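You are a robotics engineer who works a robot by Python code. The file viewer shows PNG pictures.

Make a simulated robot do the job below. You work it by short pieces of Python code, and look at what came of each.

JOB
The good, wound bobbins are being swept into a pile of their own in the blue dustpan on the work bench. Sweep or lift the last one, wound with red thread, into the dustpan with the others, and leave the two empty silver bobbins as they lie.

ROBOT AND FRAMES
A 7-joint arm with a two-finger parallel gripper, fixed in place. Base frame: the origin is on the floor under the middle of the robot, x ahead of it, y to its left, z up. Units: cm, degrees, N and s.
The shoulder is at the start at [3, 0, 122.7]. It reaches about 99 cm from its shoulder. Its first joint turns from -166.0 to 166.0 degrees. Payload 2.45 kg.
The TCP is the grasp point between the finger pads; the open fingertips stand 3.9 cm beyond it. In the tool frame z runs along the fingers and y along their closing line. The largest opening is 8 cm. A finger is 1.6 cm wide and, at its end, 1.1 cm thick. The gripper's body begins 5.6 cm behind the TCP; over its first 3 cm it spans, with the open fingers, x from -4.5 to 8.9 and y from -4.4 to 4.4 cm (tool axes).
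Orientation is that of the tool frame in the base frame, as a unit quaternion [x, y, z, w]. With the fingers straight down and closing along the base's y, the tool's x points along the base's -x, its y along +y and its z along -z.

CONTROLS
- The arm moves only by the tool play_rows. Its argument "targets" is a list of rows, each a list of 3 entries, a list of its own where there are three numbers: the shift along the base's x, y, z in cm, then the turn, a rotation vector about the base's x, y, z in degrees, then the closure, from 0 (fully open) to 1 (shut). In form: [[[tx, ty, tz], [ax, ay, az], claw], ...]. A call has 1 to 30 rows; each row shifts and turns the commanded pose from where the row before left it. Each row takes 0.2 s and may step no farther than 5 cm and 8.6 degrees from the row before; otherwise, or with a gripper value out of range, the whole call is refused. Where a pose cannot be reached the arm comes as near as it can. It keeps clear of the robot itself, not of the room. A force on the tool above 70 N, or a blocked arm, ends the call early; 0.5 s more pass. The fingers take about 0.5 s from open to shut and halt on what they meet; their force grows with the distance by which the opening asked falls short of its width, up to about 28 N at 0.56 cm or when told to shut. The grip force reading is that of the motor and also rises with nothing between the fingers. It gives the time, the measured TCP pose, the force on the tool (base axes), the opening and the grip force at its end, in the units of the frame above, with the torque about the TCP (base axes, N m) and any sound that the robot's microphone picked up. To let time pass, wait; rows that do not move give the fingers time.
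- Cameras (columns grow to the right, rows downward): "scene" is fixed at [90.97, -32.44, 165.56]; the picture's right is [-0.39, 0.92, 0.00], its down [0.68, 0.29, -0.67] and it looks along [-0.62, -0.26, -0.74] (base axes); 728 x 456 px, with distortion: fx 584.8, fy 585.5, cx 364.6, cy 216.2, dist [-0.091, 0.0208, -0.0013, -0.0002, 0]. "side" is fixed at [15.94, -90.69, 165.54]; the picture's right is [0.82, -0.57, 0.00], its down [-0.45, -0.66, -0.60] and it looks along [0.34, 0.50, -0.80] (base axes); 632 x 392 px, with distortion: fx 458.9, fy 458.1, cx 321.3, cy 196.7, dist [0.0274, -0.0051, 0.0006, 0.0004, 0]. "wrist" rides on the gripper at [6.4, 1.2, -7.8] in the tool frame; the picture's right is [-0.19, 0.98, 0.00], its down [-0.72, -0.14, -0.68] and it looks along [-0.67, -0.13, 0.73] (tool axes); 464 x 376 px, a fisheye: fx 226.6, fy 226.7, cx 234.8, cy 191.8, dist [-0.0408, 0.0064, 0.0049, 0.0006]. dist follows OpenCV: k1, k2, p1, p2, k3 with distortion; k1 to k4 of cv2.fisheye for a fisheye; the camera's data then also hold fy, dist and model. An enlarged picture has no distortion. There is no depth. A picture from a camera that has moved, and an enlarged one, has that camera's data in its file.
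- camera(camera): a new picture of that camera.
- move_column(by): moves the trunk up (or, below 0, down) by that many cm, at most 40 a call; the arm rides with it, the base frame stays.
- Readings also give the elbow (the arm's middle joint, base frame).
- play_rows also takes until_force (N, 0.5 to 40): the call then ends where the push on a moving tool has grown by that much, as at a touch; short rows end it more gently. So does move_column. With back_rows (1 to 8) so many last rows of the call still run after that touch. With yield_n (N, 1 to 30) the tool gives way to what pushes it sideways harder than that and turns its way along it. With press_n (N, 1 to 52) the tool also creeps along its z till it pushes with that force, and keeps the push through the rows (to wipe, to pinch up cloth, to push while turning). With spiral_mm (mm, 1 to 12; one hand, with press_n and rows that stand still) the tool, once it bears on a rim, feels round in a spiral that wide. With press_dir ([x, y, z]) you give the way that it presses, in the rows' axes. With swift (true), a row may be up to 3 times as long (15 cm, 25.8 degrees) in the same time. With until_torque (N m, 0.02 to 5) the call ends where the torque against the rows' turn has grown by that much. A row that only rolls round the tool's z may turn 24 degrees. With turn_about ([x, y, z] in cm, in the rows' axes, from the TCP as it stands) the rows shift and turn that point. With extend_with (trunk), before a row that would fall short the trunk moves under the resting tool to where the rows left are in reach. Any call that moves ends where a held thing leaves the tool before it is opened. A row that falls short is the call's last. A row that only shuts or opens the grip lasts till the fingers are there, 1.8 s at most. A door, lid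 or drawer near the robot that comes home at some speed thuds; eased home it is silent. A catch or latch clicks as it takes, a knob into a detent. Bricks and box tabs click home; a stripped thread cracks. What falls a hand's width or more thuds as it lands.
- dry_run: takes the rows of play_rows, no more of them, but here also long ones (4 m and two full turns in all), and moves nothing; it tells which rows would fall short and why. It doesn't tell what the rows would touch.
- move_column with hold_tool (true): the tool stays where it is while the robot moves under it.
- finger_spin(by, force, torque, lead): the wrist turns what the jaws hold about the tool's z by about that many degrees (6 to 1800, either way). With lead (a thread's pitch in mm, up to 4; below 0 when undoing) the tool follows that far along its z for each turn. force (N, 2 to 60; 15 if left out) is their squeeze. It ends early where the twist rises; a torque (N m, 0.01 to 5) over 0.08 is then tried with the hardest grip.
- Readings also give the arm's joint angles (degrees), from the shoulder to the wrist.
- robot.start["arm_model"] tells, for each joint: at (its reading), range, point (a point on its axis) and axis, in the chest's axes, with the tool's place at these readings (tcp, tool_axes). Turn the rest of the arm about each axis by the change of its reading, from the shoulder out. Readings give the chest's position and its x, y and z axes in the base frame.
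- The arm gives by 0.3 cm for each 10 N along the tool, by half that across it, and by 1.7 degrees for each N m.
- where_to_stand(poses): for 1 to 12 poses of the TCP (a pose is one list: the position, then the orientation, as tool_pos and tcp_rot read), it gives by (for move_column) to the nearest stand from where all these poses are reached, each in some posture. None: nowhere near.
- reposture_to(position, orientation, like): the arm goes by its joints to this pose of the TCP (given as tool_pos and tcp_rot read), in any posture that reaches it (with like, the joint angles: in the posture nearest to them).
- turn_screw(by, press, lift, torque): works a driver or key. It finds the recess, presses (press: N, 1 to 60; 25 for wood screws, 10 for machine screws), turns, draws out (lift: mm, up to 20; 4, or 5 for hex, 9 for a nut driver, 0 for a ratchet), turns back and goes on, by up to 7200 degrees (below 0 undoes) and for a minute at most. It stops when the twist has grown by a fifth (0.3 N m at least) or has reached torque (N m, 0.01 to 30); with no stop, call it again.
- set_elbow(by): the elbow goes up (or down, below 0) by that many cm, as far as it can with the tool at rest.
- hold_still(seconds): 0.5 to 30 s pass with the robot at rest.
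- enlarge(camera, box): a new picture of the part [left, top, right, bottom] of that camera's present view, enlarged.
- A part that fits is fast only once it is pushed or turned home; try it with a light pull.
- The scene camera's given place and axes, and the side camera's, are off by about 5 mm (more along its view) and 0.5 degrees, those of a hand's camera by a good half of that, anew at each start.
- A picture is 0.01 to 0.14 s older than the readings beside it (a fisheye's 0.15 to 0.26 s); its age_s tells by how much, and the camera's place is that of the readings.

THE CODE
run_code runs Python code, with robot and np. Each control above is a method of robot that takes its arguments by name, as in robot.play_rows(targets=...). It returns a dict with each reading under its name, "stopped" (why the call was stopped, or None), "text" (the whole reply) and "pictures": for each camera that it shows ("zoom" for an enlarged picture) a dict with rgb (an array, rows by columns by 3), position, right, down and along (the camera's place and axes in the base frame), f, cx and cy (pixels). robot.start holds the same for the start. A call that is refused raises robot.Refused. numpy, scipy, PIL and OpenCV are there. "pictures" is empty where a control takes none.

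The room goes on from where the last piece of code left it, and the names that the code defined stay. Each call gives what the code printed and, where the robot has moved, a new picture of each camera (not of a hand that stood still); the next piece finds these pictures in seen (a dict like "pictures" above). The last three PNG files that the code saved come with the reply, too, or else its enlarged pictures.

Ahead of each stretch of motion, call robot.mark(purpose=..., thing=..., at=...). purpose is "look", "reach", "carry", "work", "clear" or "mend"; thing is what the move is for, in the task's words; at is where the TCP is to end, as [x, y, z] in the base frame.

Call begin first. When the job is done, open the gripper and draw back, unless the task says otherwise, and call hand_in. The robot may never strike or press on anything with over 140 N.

Request:
begin()

```text
The code runs in /workdir/runs/start0.
clock: 0.0
tool_pos: [52.38, -27.39, 115.6]
tcp_rot: [0.001, 1.0, 0.001, 0.0]
contact_force: [0.3, 0.7, 0.0]
moment: [0.0, -0.01, 0.0]
gripper_width: 8.01
finger_force: 0.0
joint angles: [36.5, 31.3, 10.1, 96.3, -6.5, 52.9, -24.0]
elbow: [22.61, -13.88, 155.27]
trunk travel left (down, up): [-25.6, 28.4]
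chest position: [0.06, -0.06, 122.66]
chest axes: [[1.0, 0.0003, -0.0003], [-0.0003, 1.0, 0.0001], [0.0003, -0.0001, 1.0]]
at 0 s; pictures: scene, wrist, side
```

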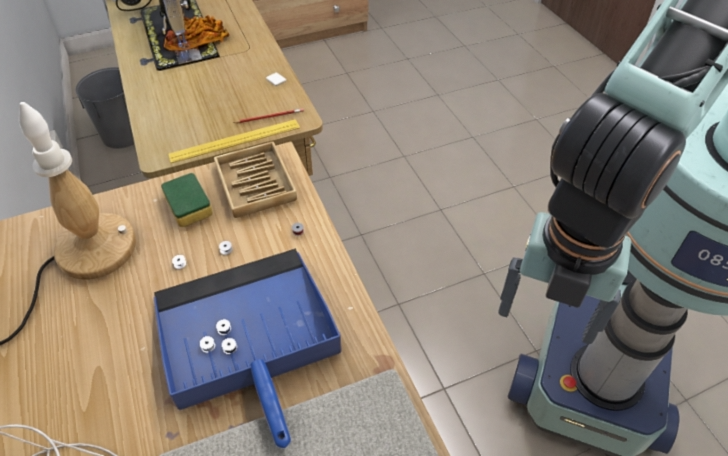

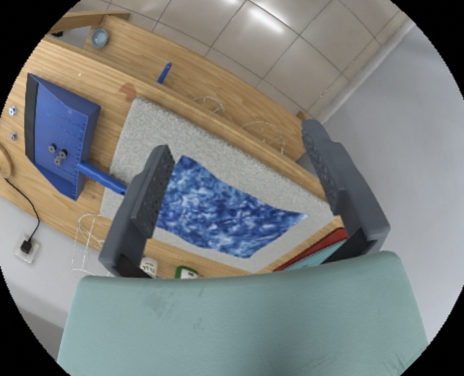

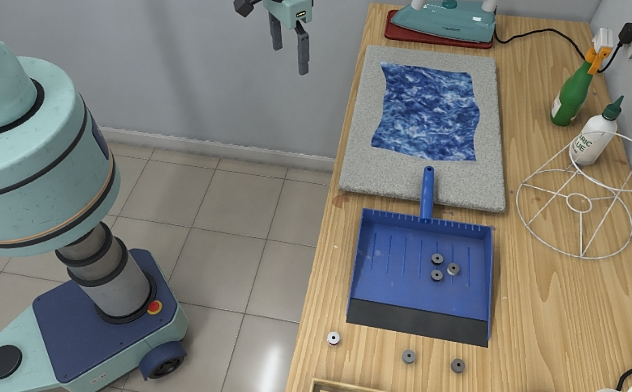

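```python
print(robot.start.keys())
for k,v in robot.start['pictures'].items():
    print(k,{a:b for a,b in v.items() if a!='rgb'})
print(robot.start['arm_model'])
from PIL import Image
z1=robot.enlarge(camera='scene',box=[140,190,360,380])
z2=robot.enlarge(camera='side',box=[300,230,510,392])
z3=robot.enlarge(camera='scene',box=[265,200,330,255])
for z in (z1,z2,z3):
    print({a:b for a,b in z['pictures']['zoom'].items() if a!='rgb'}, z['pictures']['zoom']['rgb'].shape)
```

```text
dict_keys(['stopped', 'text', 'clock', 'tool_pos', 'tcp_rot', 'contact_force', 'moment', 'gripper_width', 'finger_force', 'joint angles', 'elbow', 'trunk travel left (down, up)', 'chest position', 'chest axes', 'pictures', 'arm_model'])
scene {'position': array([ 90.97, -32.44, 165.56]), 'right': array([-0.3889,  0.9213,  0.    ]), 'down': array([ 0.6799,  0.287 , -0.6748]), 'along': array([-0.6217, -0.2625, -0.738 ]), 'f': 584.8, 'cx': 364.6, 'cy': 216.2, 'fy': 585.5, 'dist': array([-0.091 ,  0.0208, -0.0013, -0.0002,  0.    ]), 'model': 'radial', 'age_s': 0.019}
wrist {'position': array([ 45.83, -26.18, 123.38]), 'right': array([0.193 , 0.9812, 0.    ]), 'down': array([ 0.7183, -0.1413,  0.6812]), 'along': array([ 0.6684, -0.1314, -0.732 ]), 'f': 226.6, 'cx': 234.8, 'cy': 191.8, 'fy': 226.7, 'dist': array([-0.0408,  0.0064,  0.0049,  0.0006]), 'model': 'fisheye', 'age_s': 0.242}
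side {'position': array([ 15.94, -90.69, 165.54]), 'right': array([ 0.8223, -0.5691,  0.    ]), 'down': array([-0.4536, -0.6555, -0.6038]), 'along': array([ 0.3436,  0.4965, -0.7971]), 'f': 458.9, 'cx': 321.3, 'cy': 196.7, 'fy': 458.1, 'dist': array([ 0.0274, -0.0051,  0.0006,  0.0004,  0.    ]), 'model': 'radial', 'age_s': 0.016}
{'at': [36.5, 31.3, 10.07, 96.33, -6.46, 52.92, -23.99], 'range': [[-164.0, 164.0], [-84.0, 118.0], [-147.0, 147.0], [2.0, 147.0], [-164.0, 164.0], [-115.0, 115.0], [-172.0, 172.0]], 'point': [[2.97, 0.01, -17.28], [2.96, 0.01, 0.03], [8.04, -3.75, 10.43], [22.97, -13.95, 32.67], [33.7, -19.19, 28.59], [52.27, -27.44, 13.26], [52.28, -27.43, 6.26]], 'axis': [[0.0003, -0.0001, -1.0], [0.5948, 0.8039, 0.0001], [0.4173, -0.3089, 0.8546], [0.4656, 0.8803, 0.0909], [0.7297, -0.3237, -0.6024], [0.4063, 0.9137, 0.0011], [0.0012, 0.0007, -1.0]], 'slides': [False, False, False, False, False, False, False], 'tcp': [52.3, -27.42, -7.11], 'tool_axes': [[-1.0, -0.0003, -0.0012], [-0.0004, 1.0, 0.0007], [0.0012, 0.0007, -1.0]]}
{'position': array([ 90.97, -32.44, 165.56]), 'right': array([-0.3889,  0.9213,  0.    ]), 'down': array([ 0.6799,  0.287 , -0.6748]), 'along': array([-0.6217, -0.2625, -0.738 ]), 'f': 1368.8, 'cx': 637.8, 'cy': 61.7, 'age_s': 0.019} (453, 728, 3)
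{'position': array([ 15.94, -90.69, 165.54]), 'right': array([ 0.8223, -0.5691,  0.    ]), 'down': array([-0.4536, -0.6555, -0.6038]), 'along': array([ 0.3436,  0.4965, -0.7971]), 'f': 1107.5, 'cx': 115.0, 'cy': -80.1, 'age_s': 0.016} (389, 632, 3)
{'position': array([ 90.97, -32.44, 165.56]), 'right': array([-0.3889,  0.9213,  0.    ]), 'down': array([ 0.6799,  0.287 , -0.6748]), 'along': array([-0.6217, -0.2625, -0.738 ]), 'f': 4810.6, 'cx': 917.1, 'cy': 133.4, 'age_s': 0.019} (453, 728, 3)
at 0 s; pictures: 002_zoom.png, 003_zoom.png, 004_zoom.png
```

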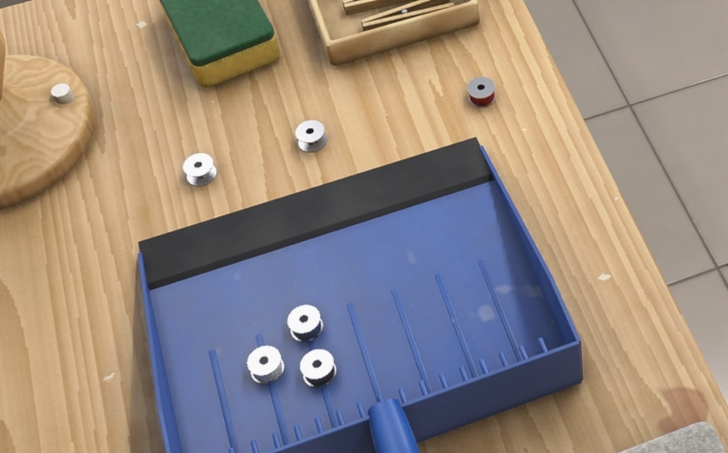

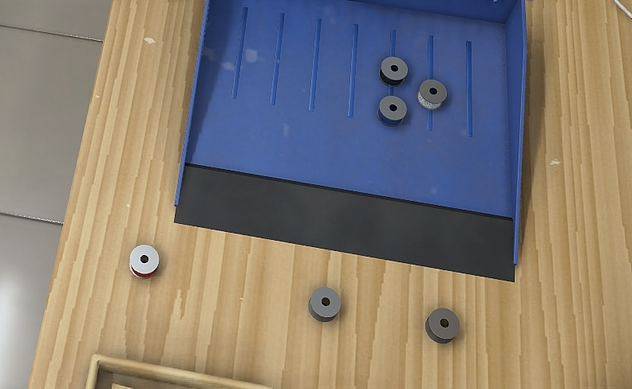

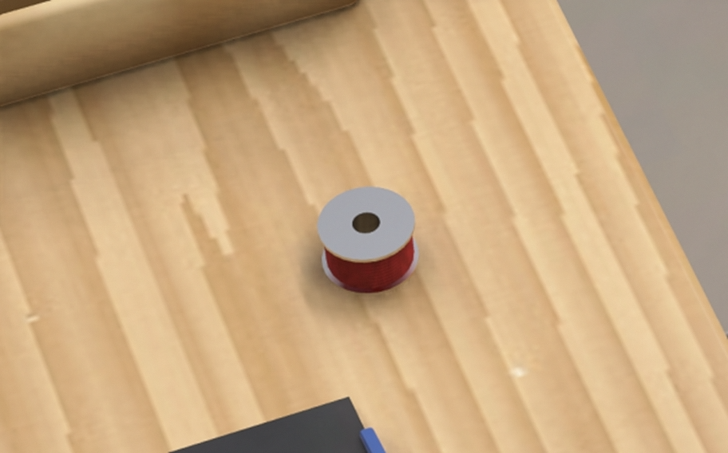

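```python
import cv2
def ray(p,u,v):
    if p.get('dist') is not None:
        K=np.array([[p['f'],0,p['cx']],[0,p.get('fy',p['f']),p['cy']],[0,0,1]])
        pt=np.array([[[u,v]]],float)
        if p['model']=='fisheye': x,y=cv2.fisheye.undistortPoints(pt,K,np.array(p['dist']))[0,0]
        else: x,y=cv2.undistortPoints(pt,K,np.array(p['dist']))[0,0]
    else: x,y=(u-p['cx'])/p['f'],(v-p['cy'])/p['f']
    d=x*np.array(p['right'])+y*np.array(p['down'])+np.array(p['along'])
    return np.array(p['position'],float),d/np.linalg.norm(d)
def tri(*rs):
    A=np.zeros((3,3));b=np.zeros(3)
    for o,d in rs:
        M=np.eye(3)-np.outer(d,d);A+=M;b+=M@o
    x=np.linalg.solve(A,b)
    return x.round(2),[round(np.linalg.norm(np.cross(x-o,d)),2) for o,d in rs]
def onz(r,z):
    o,d=r;return (o+d*(z-o[2])/d[2]).round(2)
A=z1['pictures']['zoom'];B=z2['pictures']['zoom'];C=z3['pictures']['zoom']
for n,a,b in [('red',(481,87.5),(144,259)),('s1',(310,131),(325,304.5)),('s2',(198,164.5),(444,323.5)),('blue',(304,319),(392.5,107)),('white',(264,360),(433.5,91)),('black',(317,367),(394.5,68)),('lipL',(478,139),(175,222.5)),('lipR',(139,242),(514,282)),('lip2L',(494,180),(185,164)),('lip2R',(148,288),(513,217))]:
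    print(n,tri(ray(A,*a),ray(B,*b)))
print(tri(ray(C,366,222.5),ray(B,144,259)))
z4=robot.enlarge(camera='side',box=[305,315,365,362])
z5=robot.enlarge(camera='side',box=[330,150,510,360])
z6=robot.enlarge(camera='scene',box=[130,120,380,456])
```

```text
red (array([ 33.6 , -69.07,  89.42]), [np.float64(0.2), np.float64(0.2)])
s1 (array([ 41.99, -78.63,  89.19]), [np.float64(0.19), np.float64(0.19)])
s2 (array([ 47.76, -84.2 ,  89.27]), [np.float64(0.2), np.float64(0.2)])
blue (array([ 55.91, -70.3 ,  89.75]), [np.float64(0.14), np.float64(0.14)])
white (array([ 59.44, -71.05,  89.72]), [np.float64(0.1), np.float64(0.1)])
black (array([ 58.48, -67.81,  89.53]), [np.float64(0.11), np.float64(0.11)])
lipL (array([ 37.25, -67.69,  88.12]), [np.float64(0.08), np.float64(0.08)])
lipR (array([ 54.32, -84.8 ,  88.1 ]), [np.float64(0.15), np.float64(0.15)])
lip2L (array([ 40.45, -64.66,  88.63]), [np.float64(0.12), np.float64(0.12)])
lip2R (array([ 57.45, -81.51,  88.8 ]), [np.float64(0.16), np.float64(0.16)])
(array([ 33.59, -69.08,  89.45]), [np.float64(0.19), np.float64(0.19)])
at 0 s; pictures: 005_zoom.png, 006_zoom.png, 007_zoom.png
```

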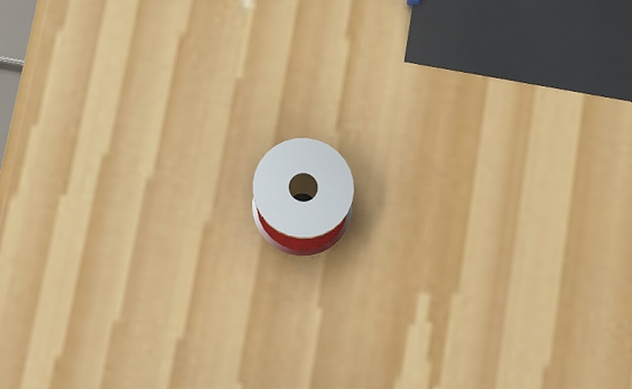

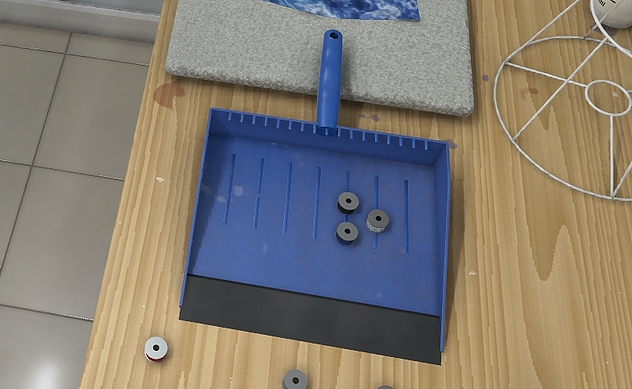

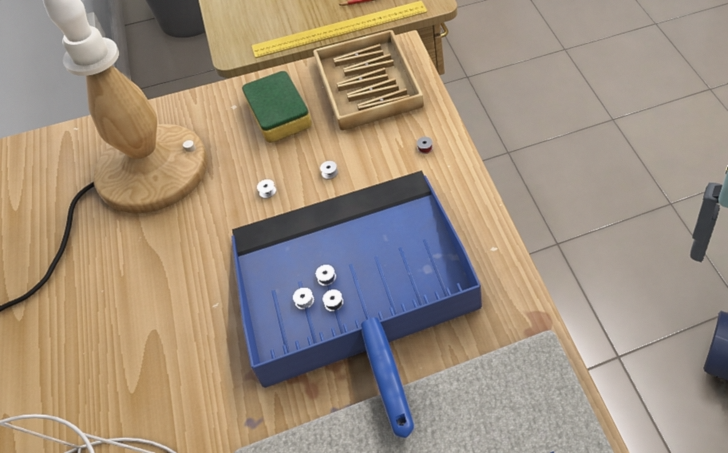

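```python
from scipy.spatial.transform import Rotation as R
g1=robot.enlarge(camera='scene',box=[480,200,660,360])
g2=robot.enlarge(camera='side',box=[225,0,345,90])
g3=robot.enlarge(camera='scene',box=[185,295,290,375])
print(robot.dry_run(targets=[[[33.6-52.38,-69.08+27.39,100-115.6],[0,0,-45],0.45],[[0,0,-8],[0,0,0],0.45],[[0,0,6],[0,0,0],0.8],[[21.5,2,0],[0,0,0],0.8],[[0,0,-6],[0,0,0],0.8]])['text'])
```

```text
would fall short: row 4, 5 (row 4: the arm is stretched; short by 13.8 cm and 0.0 degrees; no clear posture reaches the last pose from here; with extend_with the robot looks for a place from which the rows are in reach)
at 0 s; pictures: scene, wrist, side, 008_zoom.png, 009_zoom.png, 010_zoom.png
```

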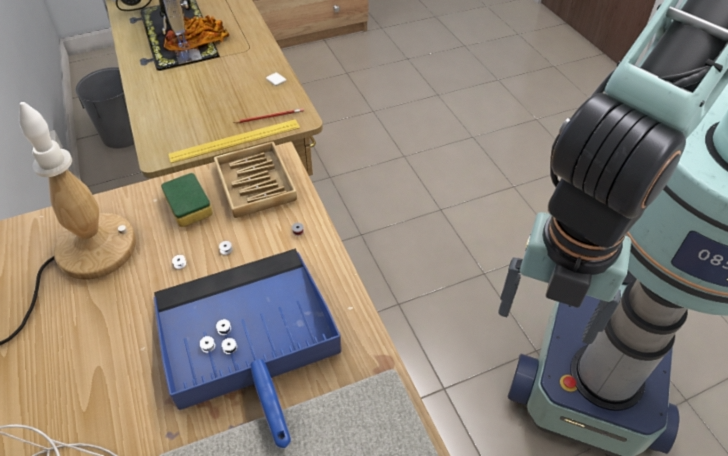

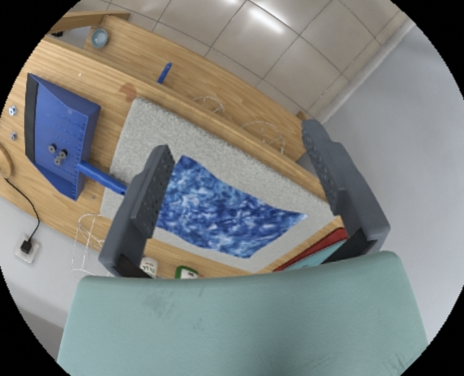

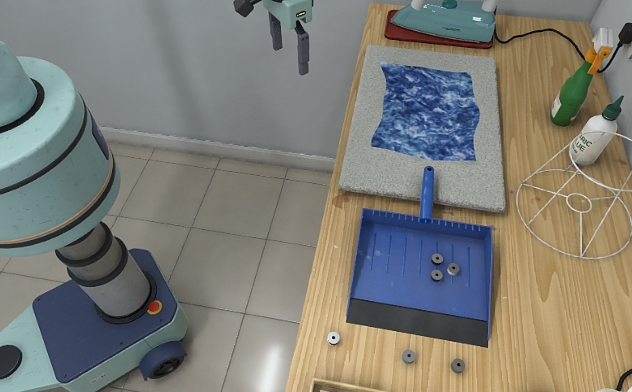

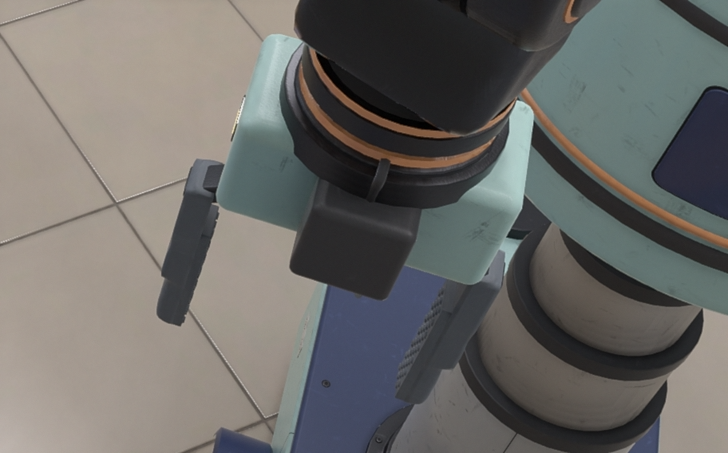

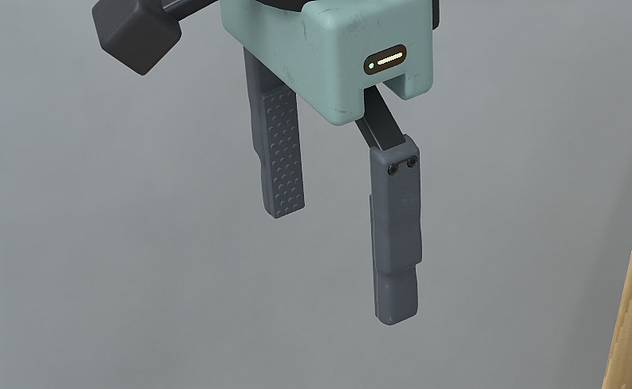

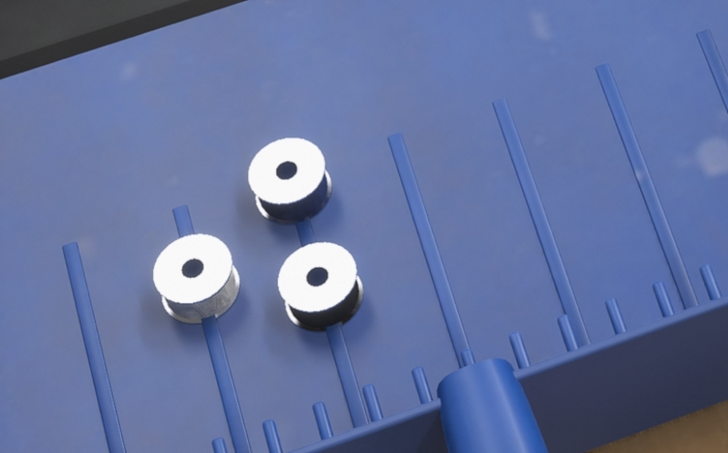

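```python
E=z5['pictures']['zoom'];F=z6['pictures']['zoom']
for n,a,b in [('backL top',(481,286),(210,108)),('backR top',(252,367),(449,143)),('handle end',(402,421),(333,35))]:
    print(n,tri(ray(F,*a),ray(E,*b)))
print('box corner',tri(ray(F,422,95),ray(B,94,355)))
R0=R.from_quat([0,1,0,0])
def ori(yaw,tilt): return R.from_euler('z',yaw,degrees=True)*R.from_euler('y',-tilt,degrees=True)*R0
Rs=R.from_quat(robot.start['tcp_rot']);ps=np.array(robot.start['tool_pos'])
def tcp_for(b,zfloor,Rt,L=4.3,gap=0.2,out=0.25):
    M=Rt.as_matrix(); rad=M[:,2].copy();rad[2]=0;rad/=np.linalg.norm(rad)
    corner=np.array([b[0],b[1],zfloor+gap])-out*rad
    return corner-M@np.array([0.8,0,L])
for tilt in (20,25,28):
    Rt=ori(-55,tilt)
    g=tcp_for((33.6,-69.08),88.1,Rt);pl=tcp_for((54.9,-67.4),88.5,Rt)
    pre=g-Rt.as_matrix()[:,2]*5
    rows=[[list(pre-ps),list((Rt*Rs.inv()).as_rotvec(degrees=True)),0.5],[list(g-pre),[0,0,0],.5],[[0,0,6],[0,0,0],.8],[list(pl-g),[0,0,0],.8],[[0,0,-6],[0,0,0],.8],[[0.6,-.8,0],[0,0,0],.8]]
    print(tilt,g,pl,robot.dry_run(targets=rows)['text'])
    print(robot.where_to_stand(poses=[list(g)+list(Rt.as_quat()),list(pl)+list(Rt.as_quat())])['text'])
```

```text
backL top (array([ 52.29, -52.39,  92.92]), [np.float64(0.08), np.float64(0.08)])
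backR top (array([ 69.58, -69.65,  92.9 ]), [np.float64(0.02), np.float64(0.02)])
handle end (array([ 68.9 , -52.89,  94.13]), [np.float64(0.07), np.float64(0.07)])
box corner (array([ 26.91, -72.78,  90.68]), [np.float64(0.21), np.float64(0.21)])
20 [ 33.04424314 -68.28629695  92.61429438] [ 54.34424314 -66.60629695  93.01429438] would fall short: row 6 (row 6: the arm is stretched; short by 0.4 cm and 0.0 degrees; the last pose is in reach with the trunk moved by -5.0 cm; with extend_with the robot looks for a place from which the rows are in reach)
by: None
25 [ 32.83013865 -67.98052405  92.53521809] [ 54.13013865 -66.30052405  92.93521809] every row is in reach
by: None
28 [ 32.70386159 -67.80018171  92.4722519 ] [ 54.00386159 -66.12018171  92.8722519 ] every row is in reach
by: -10.0
at 0 s; pictures: scene, wrist, side
```

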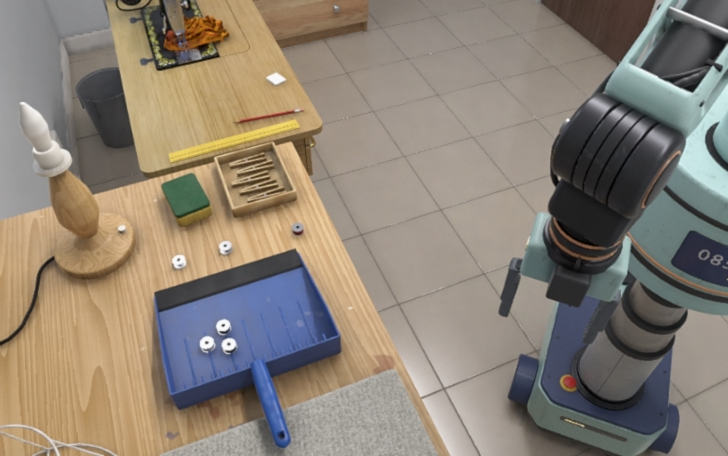

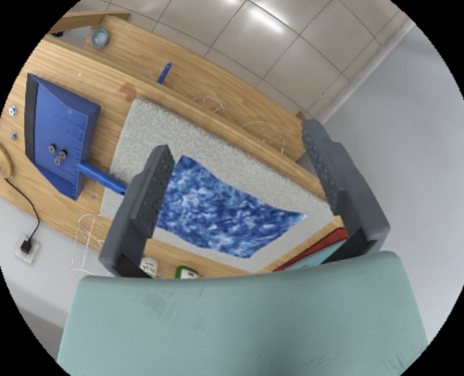

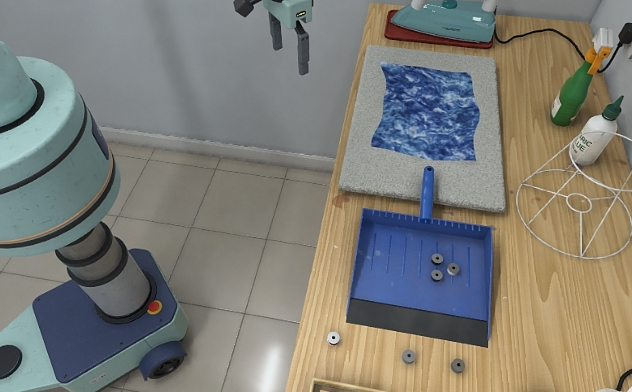

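```python
Rt=ori(-55,27);M=Rt.as_matrix()
cmd={'p':ps.copy(),'R':Rs,'c':0.0}
from math import comb
def rows_to(ctrl,Rn,c,n):
    P=[cmd['p']]+[np.array(q,float) for q in ctrl];k=len(P)-1
    rv=(Rn*cmd['R'].inv()).as_rotvec(degrees=True)
    rows=[];last=P[0];ls=0
    for i in range(1,n+1):
        t=i/n;s=3*t*t-2*t**3
        q=sum(comb(k,j)*s**j*(1-s)**(k-j)*P[j] for j in range(k+1))
        rows.append([[float(a) for a in q-last],[float(a) for a in rv*(s-ls)],float(cmd['c']+(c-cmd['c'])*s)])
        last=q;ls=s
    return rows
def go(ctrl,Rn,c,n,**kw):
    rows=rows_to(ctrl,Rn,c,n)
    r=robot.play_rows(targets=rows,**kw)
    cmd.update(p=np.array(ctrl[-1],float),R=Rn,c=c)
    print(r['text']);return r
g=tcp_for((33.6,-69.08),88.1,Rt)
pre=g+np.array([0,0,4.0])
robot.mark(purpose='reach',thing='red bobbin',at=[float(a) for a in g])
r=go([pre+np.array([0,3,10]),pre],Rt,0.5,18)
```

```text
clock: 4.3
tool_pos: [32.77, -67.98, 96.46]
tcp_rot: [0.448, 0.863, -0.109, 0.206]
contact_force: [0.1, -0.2, 0.4]
moment: [-0.02, 0.01, 0.02]
gripper_width: 4.08
finger_force: 0.0
joint angles: [69.6, 59.9, 2.8, 78.0, 13.0, 16.2, -25.5]
elbow: [16.12, -34.68, 139.55]
joints allow a turn about the tool's z of: [230.0, -200.0]
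trunk travel left (down, up): [-25.6, 28.4]
chest position: [0.04, -0.08, 122.66]
chest axes: [[1.0, 0.0003, -0.0001], [-0.0003, 1.0, 0.0003], [0.0001, -0.0003, 1.0]]
at 4 s; pictures: scene, wrist, side
```

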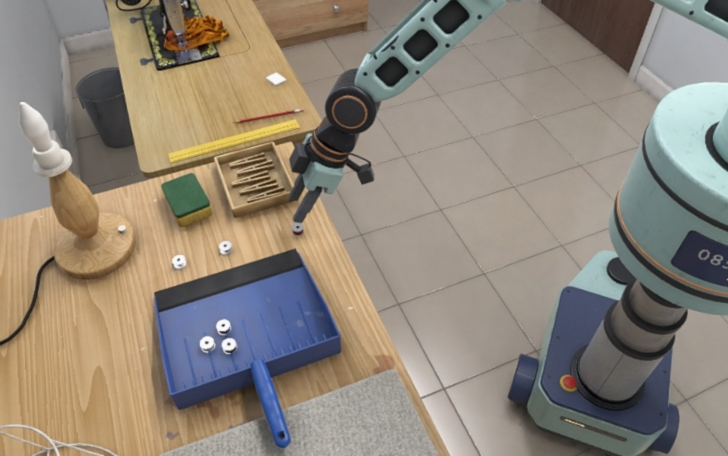

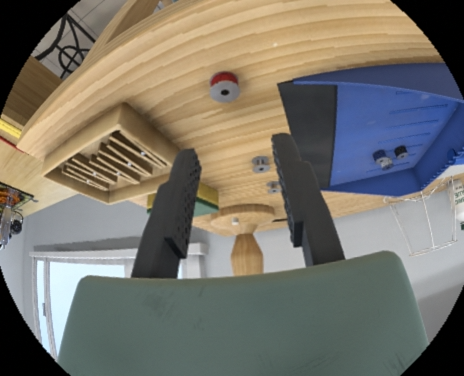

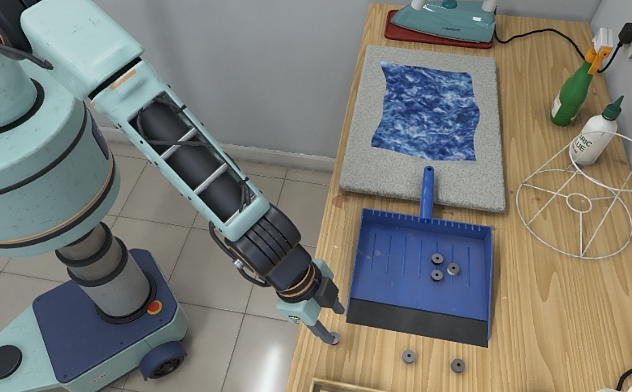

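```python
def proj(p,X):
    d=np.array(X,float)-p['position'];x,y,z=d@p['right'],d@p['down'],d@p['along']
    return np.array([p['cx']+p['f']*x/z,p['cy']+p['f']*y/z])
h1=robot.enlarge(camera='scene',box=[265,170,335,245])['pictures']['zoom']
h2=robot.enlarge(camera='side',box=[295,290,365,355])['pictures']['zoom']
h3=robot.enlarge(camera='wrist',box=[150,55,320,200])['pictures']['zoom']
p=np.array(r['tool_pos']);Mm=R.from_quat(r['tcp_rot']).as_matrix()
for sy in(-1,1):
  for sx in(-1,1):
    X=p+Mm@np.array([.8*sx,2.04*sy,3.9]);print(sx,sy,X.round(2),[proj(h,X).round() for h in(h1,h2,h3)])
print(proj(h3,[33.6,-69.08,89.4]))
```

```text
-1 -1 [ 32.52 -71.19  93.35] [array([296., 203.]), array([360., 320.]), array([167., 332.])]
1 -1 [ 31.7  -70.02  92.63] [array([348., 213.]), array([308., 312.]), array([150., 281.])]
-1 1 [ 35.86 -68.84  93.34] [array([315., 309.]), array([409., 181.]), array([314., 307.])]
1 1 [ 35.03 -67.68  92.61] [array([368., 318.]), array([358., 175.]), array([308., 252.])]
[222.11330748 177.37171674]
at 4 s; pictures: 022_zoom.png, 023_zoom.png, 024_zoom.png
```

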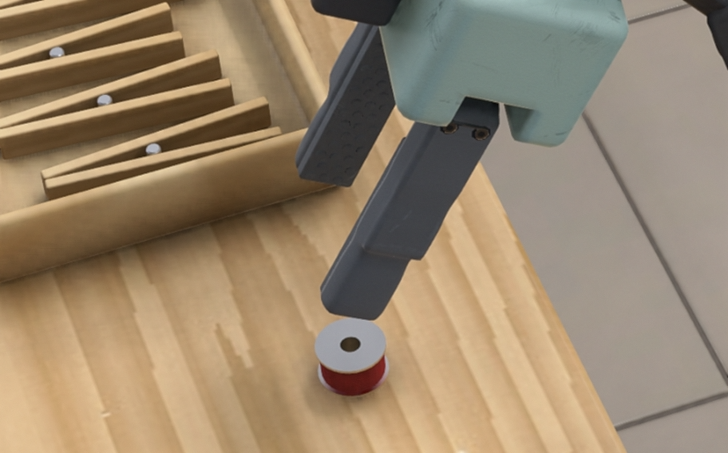

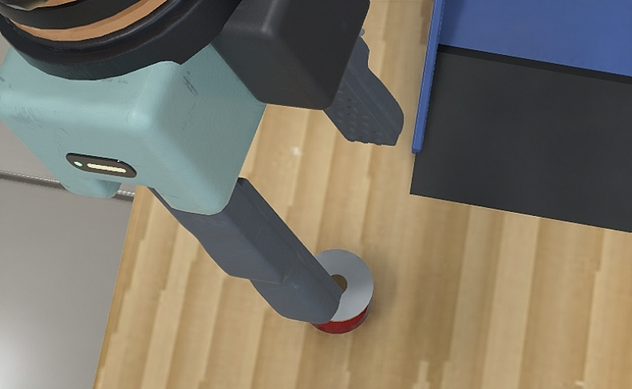

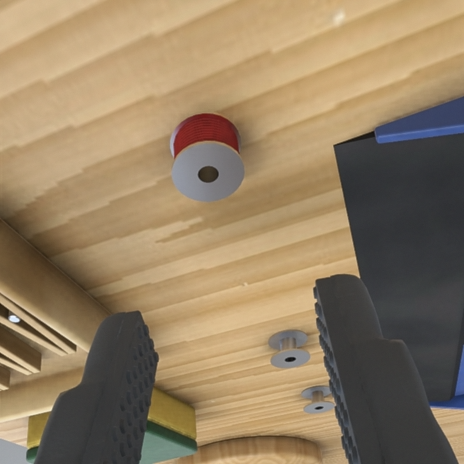

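```python
def projf(p,X):
    d=np.array(X,float)-p['position'];c=np.array([[[d@p['right'],d@p['down'],d@p['along']]]])
    K=np.array([[p['f'],0,p['cx']],[0,p['fy'],p['cy']],[0,0,1]])
    return cv2.fisheye.projectPoints(c,np.zeros(3),np.zeros(3),K,np.array(p['dist']))[0][0,0]
G1=g1['pictures']['zoom'];G2=g2['pictures']['zoom'];W0=robot.start['pictures']['wrist'];W1=seen['wrist']
Ms=Rs.as_matrix()
for sy in(-1,1):
  for sx in(-1,1):
    X=ps+Ms@np.array([.8*sx,4*sy,3.9]);print(sx,sy,[proj(h,X).round() for h in(G1,G2)],projf(W0,X).round(1))
Image.fromarray(W0['rgb'][100:200,130:350]).resize((1100,500),Image.BICUBIC).save('w0.png')
Image.fromarray(W0['rgb'][60:210,0:130]).resize((780,900),Image.BICUBIC).save('w0b.png')
h4=robot.enlarge(camera='wrist',box=[240,60,440,210])['pictures']['zoom']
Image.fromarray(h4['rgb']).resize((h4['rgb'].shape[1]*2,h4['rgb'].shape[0]*2),Image.BICUBIC).save('h4.png')
print({a:b for a,b in h3.items() if a!='rgb'});print({a:b for a,b in W1.items() if a!='rgb'})
```

```text
-1 -1 [array([186., 325.]), array([400., 308.])] [177.5 161.5]
1 -1 [array([195., 294.]), array([369., 322.])] [169.1 140.8]
-1 1 [array([395., 396.]), array([302., 215.])] [303.  141.6]
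1 1 [array([401., 362.]), array([271., 227.])] [302.2 118.3]
{'position': array([ 28.41, -59.58, 100.36]), 'right': array([0.9028, 0.4215, 0.0852]), 'down': array([ 0.0757, -0.3507,  0.9334]), 'along': array([ 0.4234, -0.8362, -0.3486]), 'f': 496.9, 'cx': 231.1, 'cy': 408.9, 'age_s': 0.233}
{'position': array([ 28.41, -59.58, 100.36]), 'right': array([0.9028, 0.4215, 0.0852]), 'down': array([ 0.0757, -0.3507,  0.9334]), 'along': array([ 0.4234, -0.8362, -0.3486]), 'f': 226.6, 'cx': 234.8, 'cy': 191.8, 'fy': 226.7, 'dist': array([-0.0408,  0.0064,  0.0049,  0.0006]), 'model': 'fisheye', 'age_s': 0.233}
at 4 s; pictures: w0.png, w0b.png, h4.png
```

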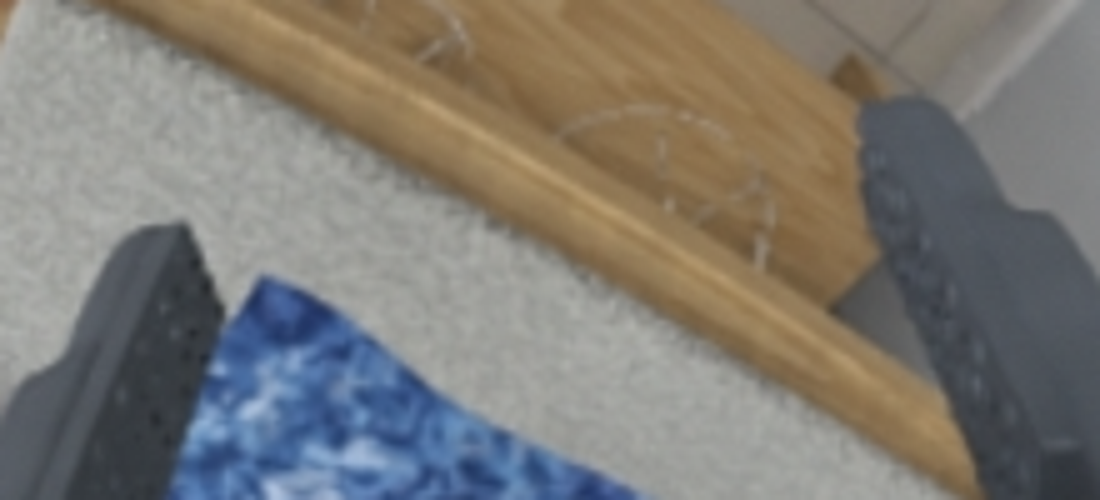

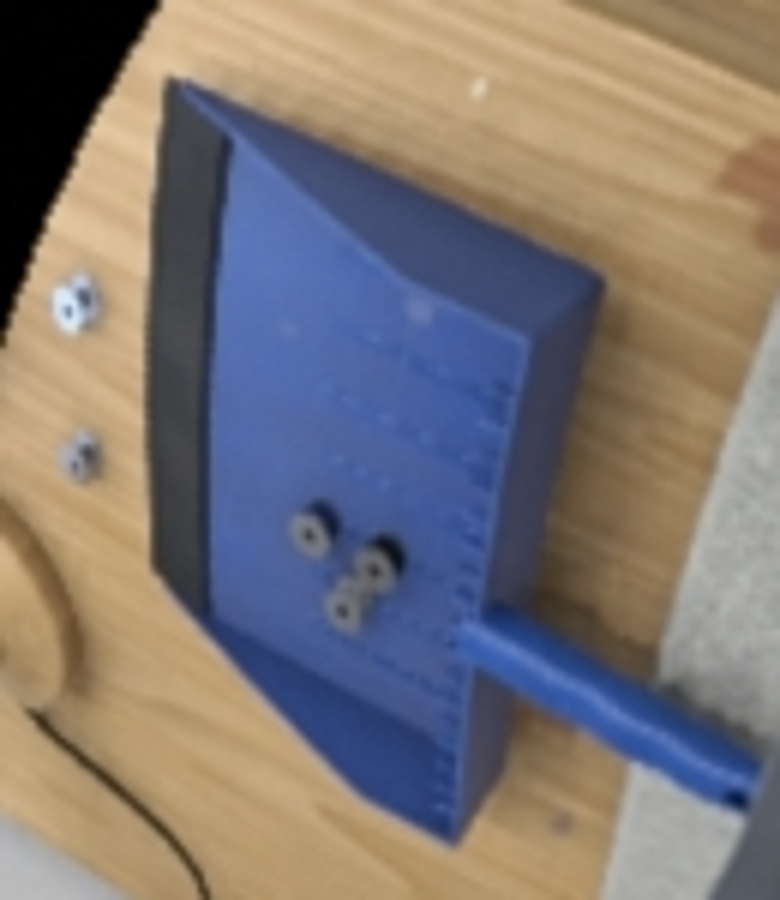

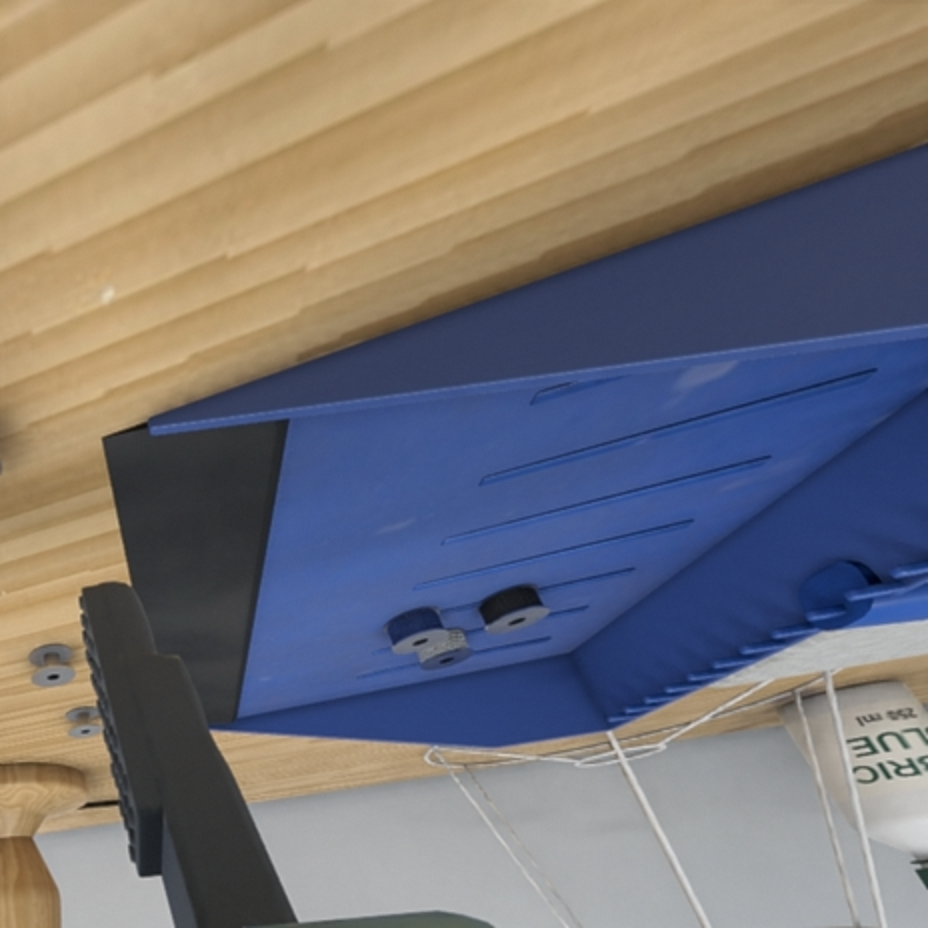

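```python
from scipy.optimize import least_squares
D=z4['pictures']['zoom']
def w0(u,v): return (u/6-.42,60+v/6-.42)
obs=[]
def add(n,*l):
    for cam,pic,uv,s in l: obs.append((n,cam,pic,uv,s))
add('red',(0,C,(366,222.5),2),(1,D,(303,187),2),(2,h3,(208,174),1))
add('s1',(0,A,(310,131),1),(1,B,(325,304.5),1),(2,h3,(290,359.5),1),(2,W0,w0(69,312),.7))
add('s2',(0,A,(198,164.5),1),(1,B,(444,323.5),1),(2,h3,(319,408),1),(2,W0,w0(78,463),.7))
add('blue',(0,A,(304,319),1),(1,B,(392.5,107),1),(2,h4,(211,320.5),1),(2,W0,w0(308,535),.7))
add('white',(0,A,(264,360),1),(1,B,(433.5,91),1),(2,h4,(223.5,329.5),1),(2,W0,w0(342,610),.7))
add('black',(0,A,(317,367),1),(1,B,(394.5,68),1),(2,h4,(260,310.5),1),(2,W0,w0(375,570),.7))
add('lipL',(0,C,(349,397),3),(1,D,(404,62),3),(2,h3,(334,145),1.5),(2,W0,w0(167,76),1))
add('lipR',(0,A,(139,242),1),(1,B,(514,282),1),(2,W0,w0(152,567),1))
add('bL',(0,F,(481,286),2),(1,E,(210,108),2),(2,W0,w0(528,337),1))
add('bR',(0,F,(252,367),2),(1,E,(449,143),2),(2,W0,w0(455,845),1))
poses=[(ps,Ms,4.0),(p,Mm,2.04)]
fobs=[(0,1,-1,2,W0,(166.6,144),1),(0,-1,-1,2,W0,(174.8,162.6),1.5),(0,1,1,2,W0,(302,120.2),1),
(0,-1,1,1,G2,(304,207),3),(0,1,1,1,G2,(276,218),3),(0,1,-1,1,G2,(375,314),3),(0,-1,1,0,G1,(397,398),4),(0,-1,-1,0,G1,(183,324),4),
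(1,-1,-1,0,h1,(300,178),3),(1,1,-1,0,h1,(349,187),3),(1,-1,1,1,h2,(394,146),3),(1,1,1,1,h2,(350,141),3),(1,1,-1,2,h3,(140,311),2),(1,1,1,2,h3,(316,279),2),(1,-1,-1,2,h3,(158,358),3)]
def fit():
    names=list(dict.fromkeys(o[0] for o in obs))
    X0=np.concatenate([tri(*[ray(o[2],*o[3]) for o in obs if o[0]==n])[0] for n in names])
    def res1(x,cam,pic,uv,s,X):
        o,d=ray(pic,*uv);Q=np.array([pic['right'],pic['down'],pic['along']]).T
        c=x[cam*6:cam*6+6];o=o+Q@c[:3];d=R.from_rotvec(Q@c[3:],degrees=True).apply(d)
        e=X-o;return np.cross(e/np.linalg.norm(e),d)*pic['f']/s
    k=19+len(poses)
    def f(x):
        out=[x[:18]/np.array([.4,.4,.8,.4,.4,.4]*2+[.25,.25,.4,.3,.3,.3]),[(x[18]-.75)/.05,(x[19]-3.85)/.1]]
        for n,cam,pic,uv,s in obs:
            i=k+3*names.index(n);out.append(res1(x,cam,pic,uv,s,x[i:i+3]))
        for j,sx,sy,cam,pic,uv,s in fobs:
            P_,M_,h=poses[j];out.append(res1(x,cam,pic,uv,s,P_+M_@np.array([sx*x[18],sy*h,x[19+j]])))
        return np.concatenate(out)
    s=least_squares(f,np.concatenate([np.zeros(18),[.75],[3.9]*len(poses),X0]))
    sd=np.sqrt(np.diag(np.linalg.inv(s.jac.T@s.jac)))
    print('cost',s.cost,'cams',s.x[:18].reshape(3,6).round(2),'finger',s.x[18:k].round(2),sd[18:k].round(2))
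    L={n:s.x[k+3*i:k+3*i+3] for i,n in enumerate(names)}
    for i,n in enumerate(names):print(n,L[n].round(2),sd[k+3*i:k+3*i+3].round(2))
    return s.x,L
xs,L=fit()
```

```text
cost 13.775224287542711 cams [[ 0.06 -0.13  0.44 -0.02  0.14  0.29]
 [ 0.01  0.1  -0.03 -0.14 -0.11 -0.03]
 [ 0.12 -0.    0.07  0.39 -0.18 -0.21]] finger [0.74 3.82 2.68] [0.02 0.09 0.12]
red [ 33.24 -69.09  89.27] [0.05 0.07 0.12]
s1 [ 41.68 -78.61  89.21] [0.07 0.09 0.12]
s2 [ 47.36 -84.22  89.23] [0.09 0.1  0.13]
blue [ 55.51 -70.37  89.63] [0.09 0.08 0.14]
white [ 59.02 -71.12  89.59] [0.1  0.09 0.14]
black [ 58.09 -67.89  89.48] [0.1  0.08 0.14]
lipL [ 36.81 -67.79  88.11] [0.06 0.07 0.13]
lipR [ 53.89 -84.82  88.09] [0.11 0.11 0.17]
bL [ 51.9  -52.46  92.75] [0.14 0.15 0.23]
bR [ 69.14 -69.73  92.74] [0.18 0.18 0.26]
at 4 s; pictures: none, as the robot has not moved
```

```python
k1=robot.enlarge(camera='scene',box=[270,125,390,240])['pictures']['zoom']
k2=robot.enlarge(camera='wrist',box=[100,110,380,300])['pictures']['zoom']
def draw(pic,P_,M_,h,name):
    im=cv2.resize(pic['rgb'].copy(),None,fx=2,fy=2,interpolation=cv2.INTER_CUBIC)
    for sy in(-1,1):
        for z in range(-6,5):
            q=proj(pic,P_+M_@np.array([.75,sy*h,z]))*2
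            cv2.circle(im,tuple(int(a) for a in q),3,(255,0,0) if z else (0,255,0),-1)
    Image.fromarray(im).save(name)
draw(k1,p,Mm,2.04,'a.png');draw(G2,ps,Ms,4,'b.png');draw(k2,p,Mm,2.04,'c.png')
```

```text
at 4 s; pictures: a.png, b.png, c.png
```

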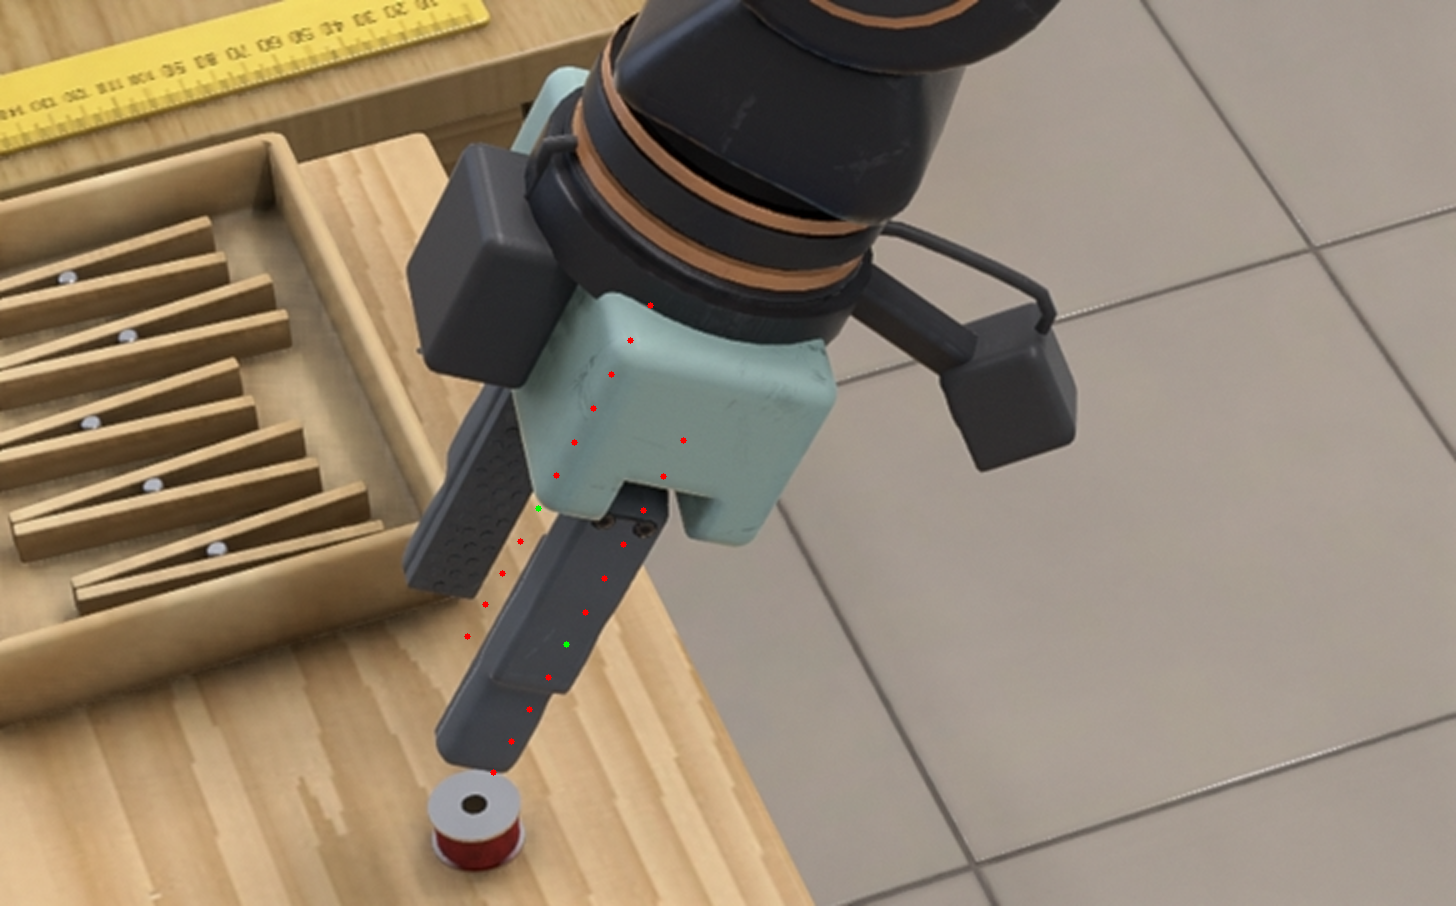

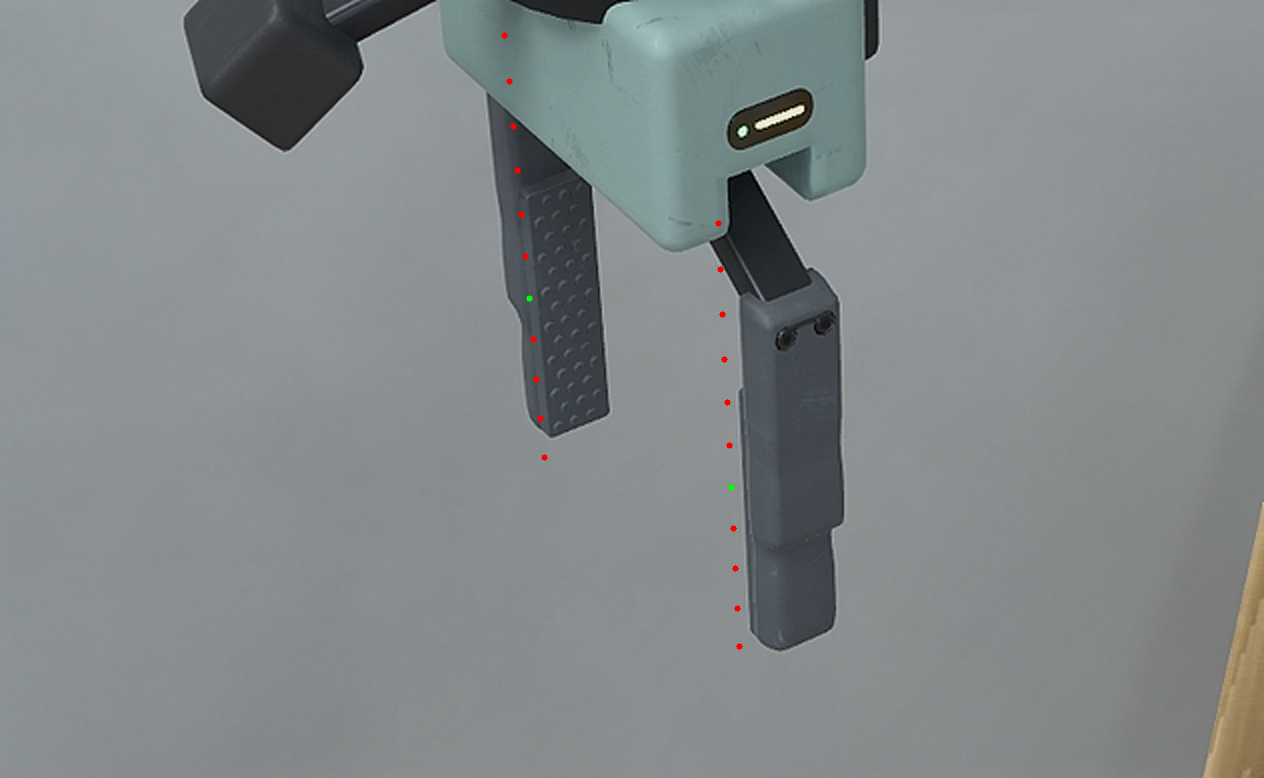

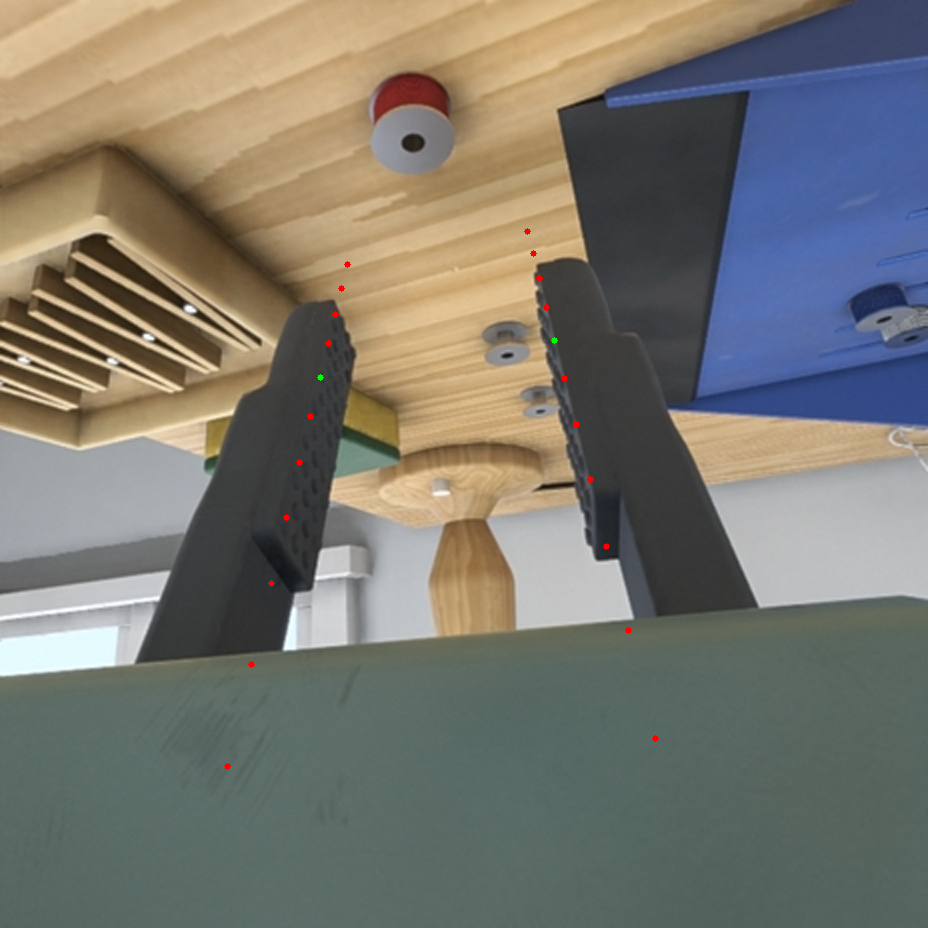

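```python
g=tcp_for(L['red'][:2],88.1,Rt,L=2.45,gap=0.25,out=0.3)
print(g,cmd['p'])
robot.mark(purpose='reach',thing='red bobbin',at=[float(a) for a in g])
r=go([g+np.array([0,0,3]),g+np.array([0,0,1.5]),g],Rt,0.615,8,until_force=4)
m1=robot.enlarge(camera='scene',box=[265,180,335,255])['pictures']['zoom']
m2=robot.enlarge(camera='side',box=[295,300,365,365])['pictures']['zoom']
m3=robot.enlarge(camera='wrist',box=[170,90,300,210])['pictures']['zoom']
```

```text
[ 32.83589486 -68.52046731  90.89615838] [ 32.74574168 -67.85999268  96.49452045]
clock: 7.0
tool_pos: [32.83, -68.67, 90.78]
tcp_rot: [0.448, 0.863, -0.108, 0.205]
contact_force: [-0.1, 0.2, -0.1]
moment: [0.02, -0.02, -0.01]
gripper_width: 3.2
finger_force: 0.1
joint angles: [70.2, 66.7, 3.6, 73.4, 12.7, 14.2, -26.3]
elbow: [16.53, -36.31, 135.17]
joints allow a turn about the tool's z of: [240.0, -200.0]
trunk travel left (down, up): [-25.6, 28.4]
chest position: [0.06, -0.08, 122.66]
chest axes: [[1.0, -0.0001, -0.0003], [0.0001, 1.0, 0.0003], [0.0003, -0.0003, 1.0]]
at 7 s; pictures: scene, wrist, side, 029_zoom.png, 030_zoom.png, 031_zoom.png
```

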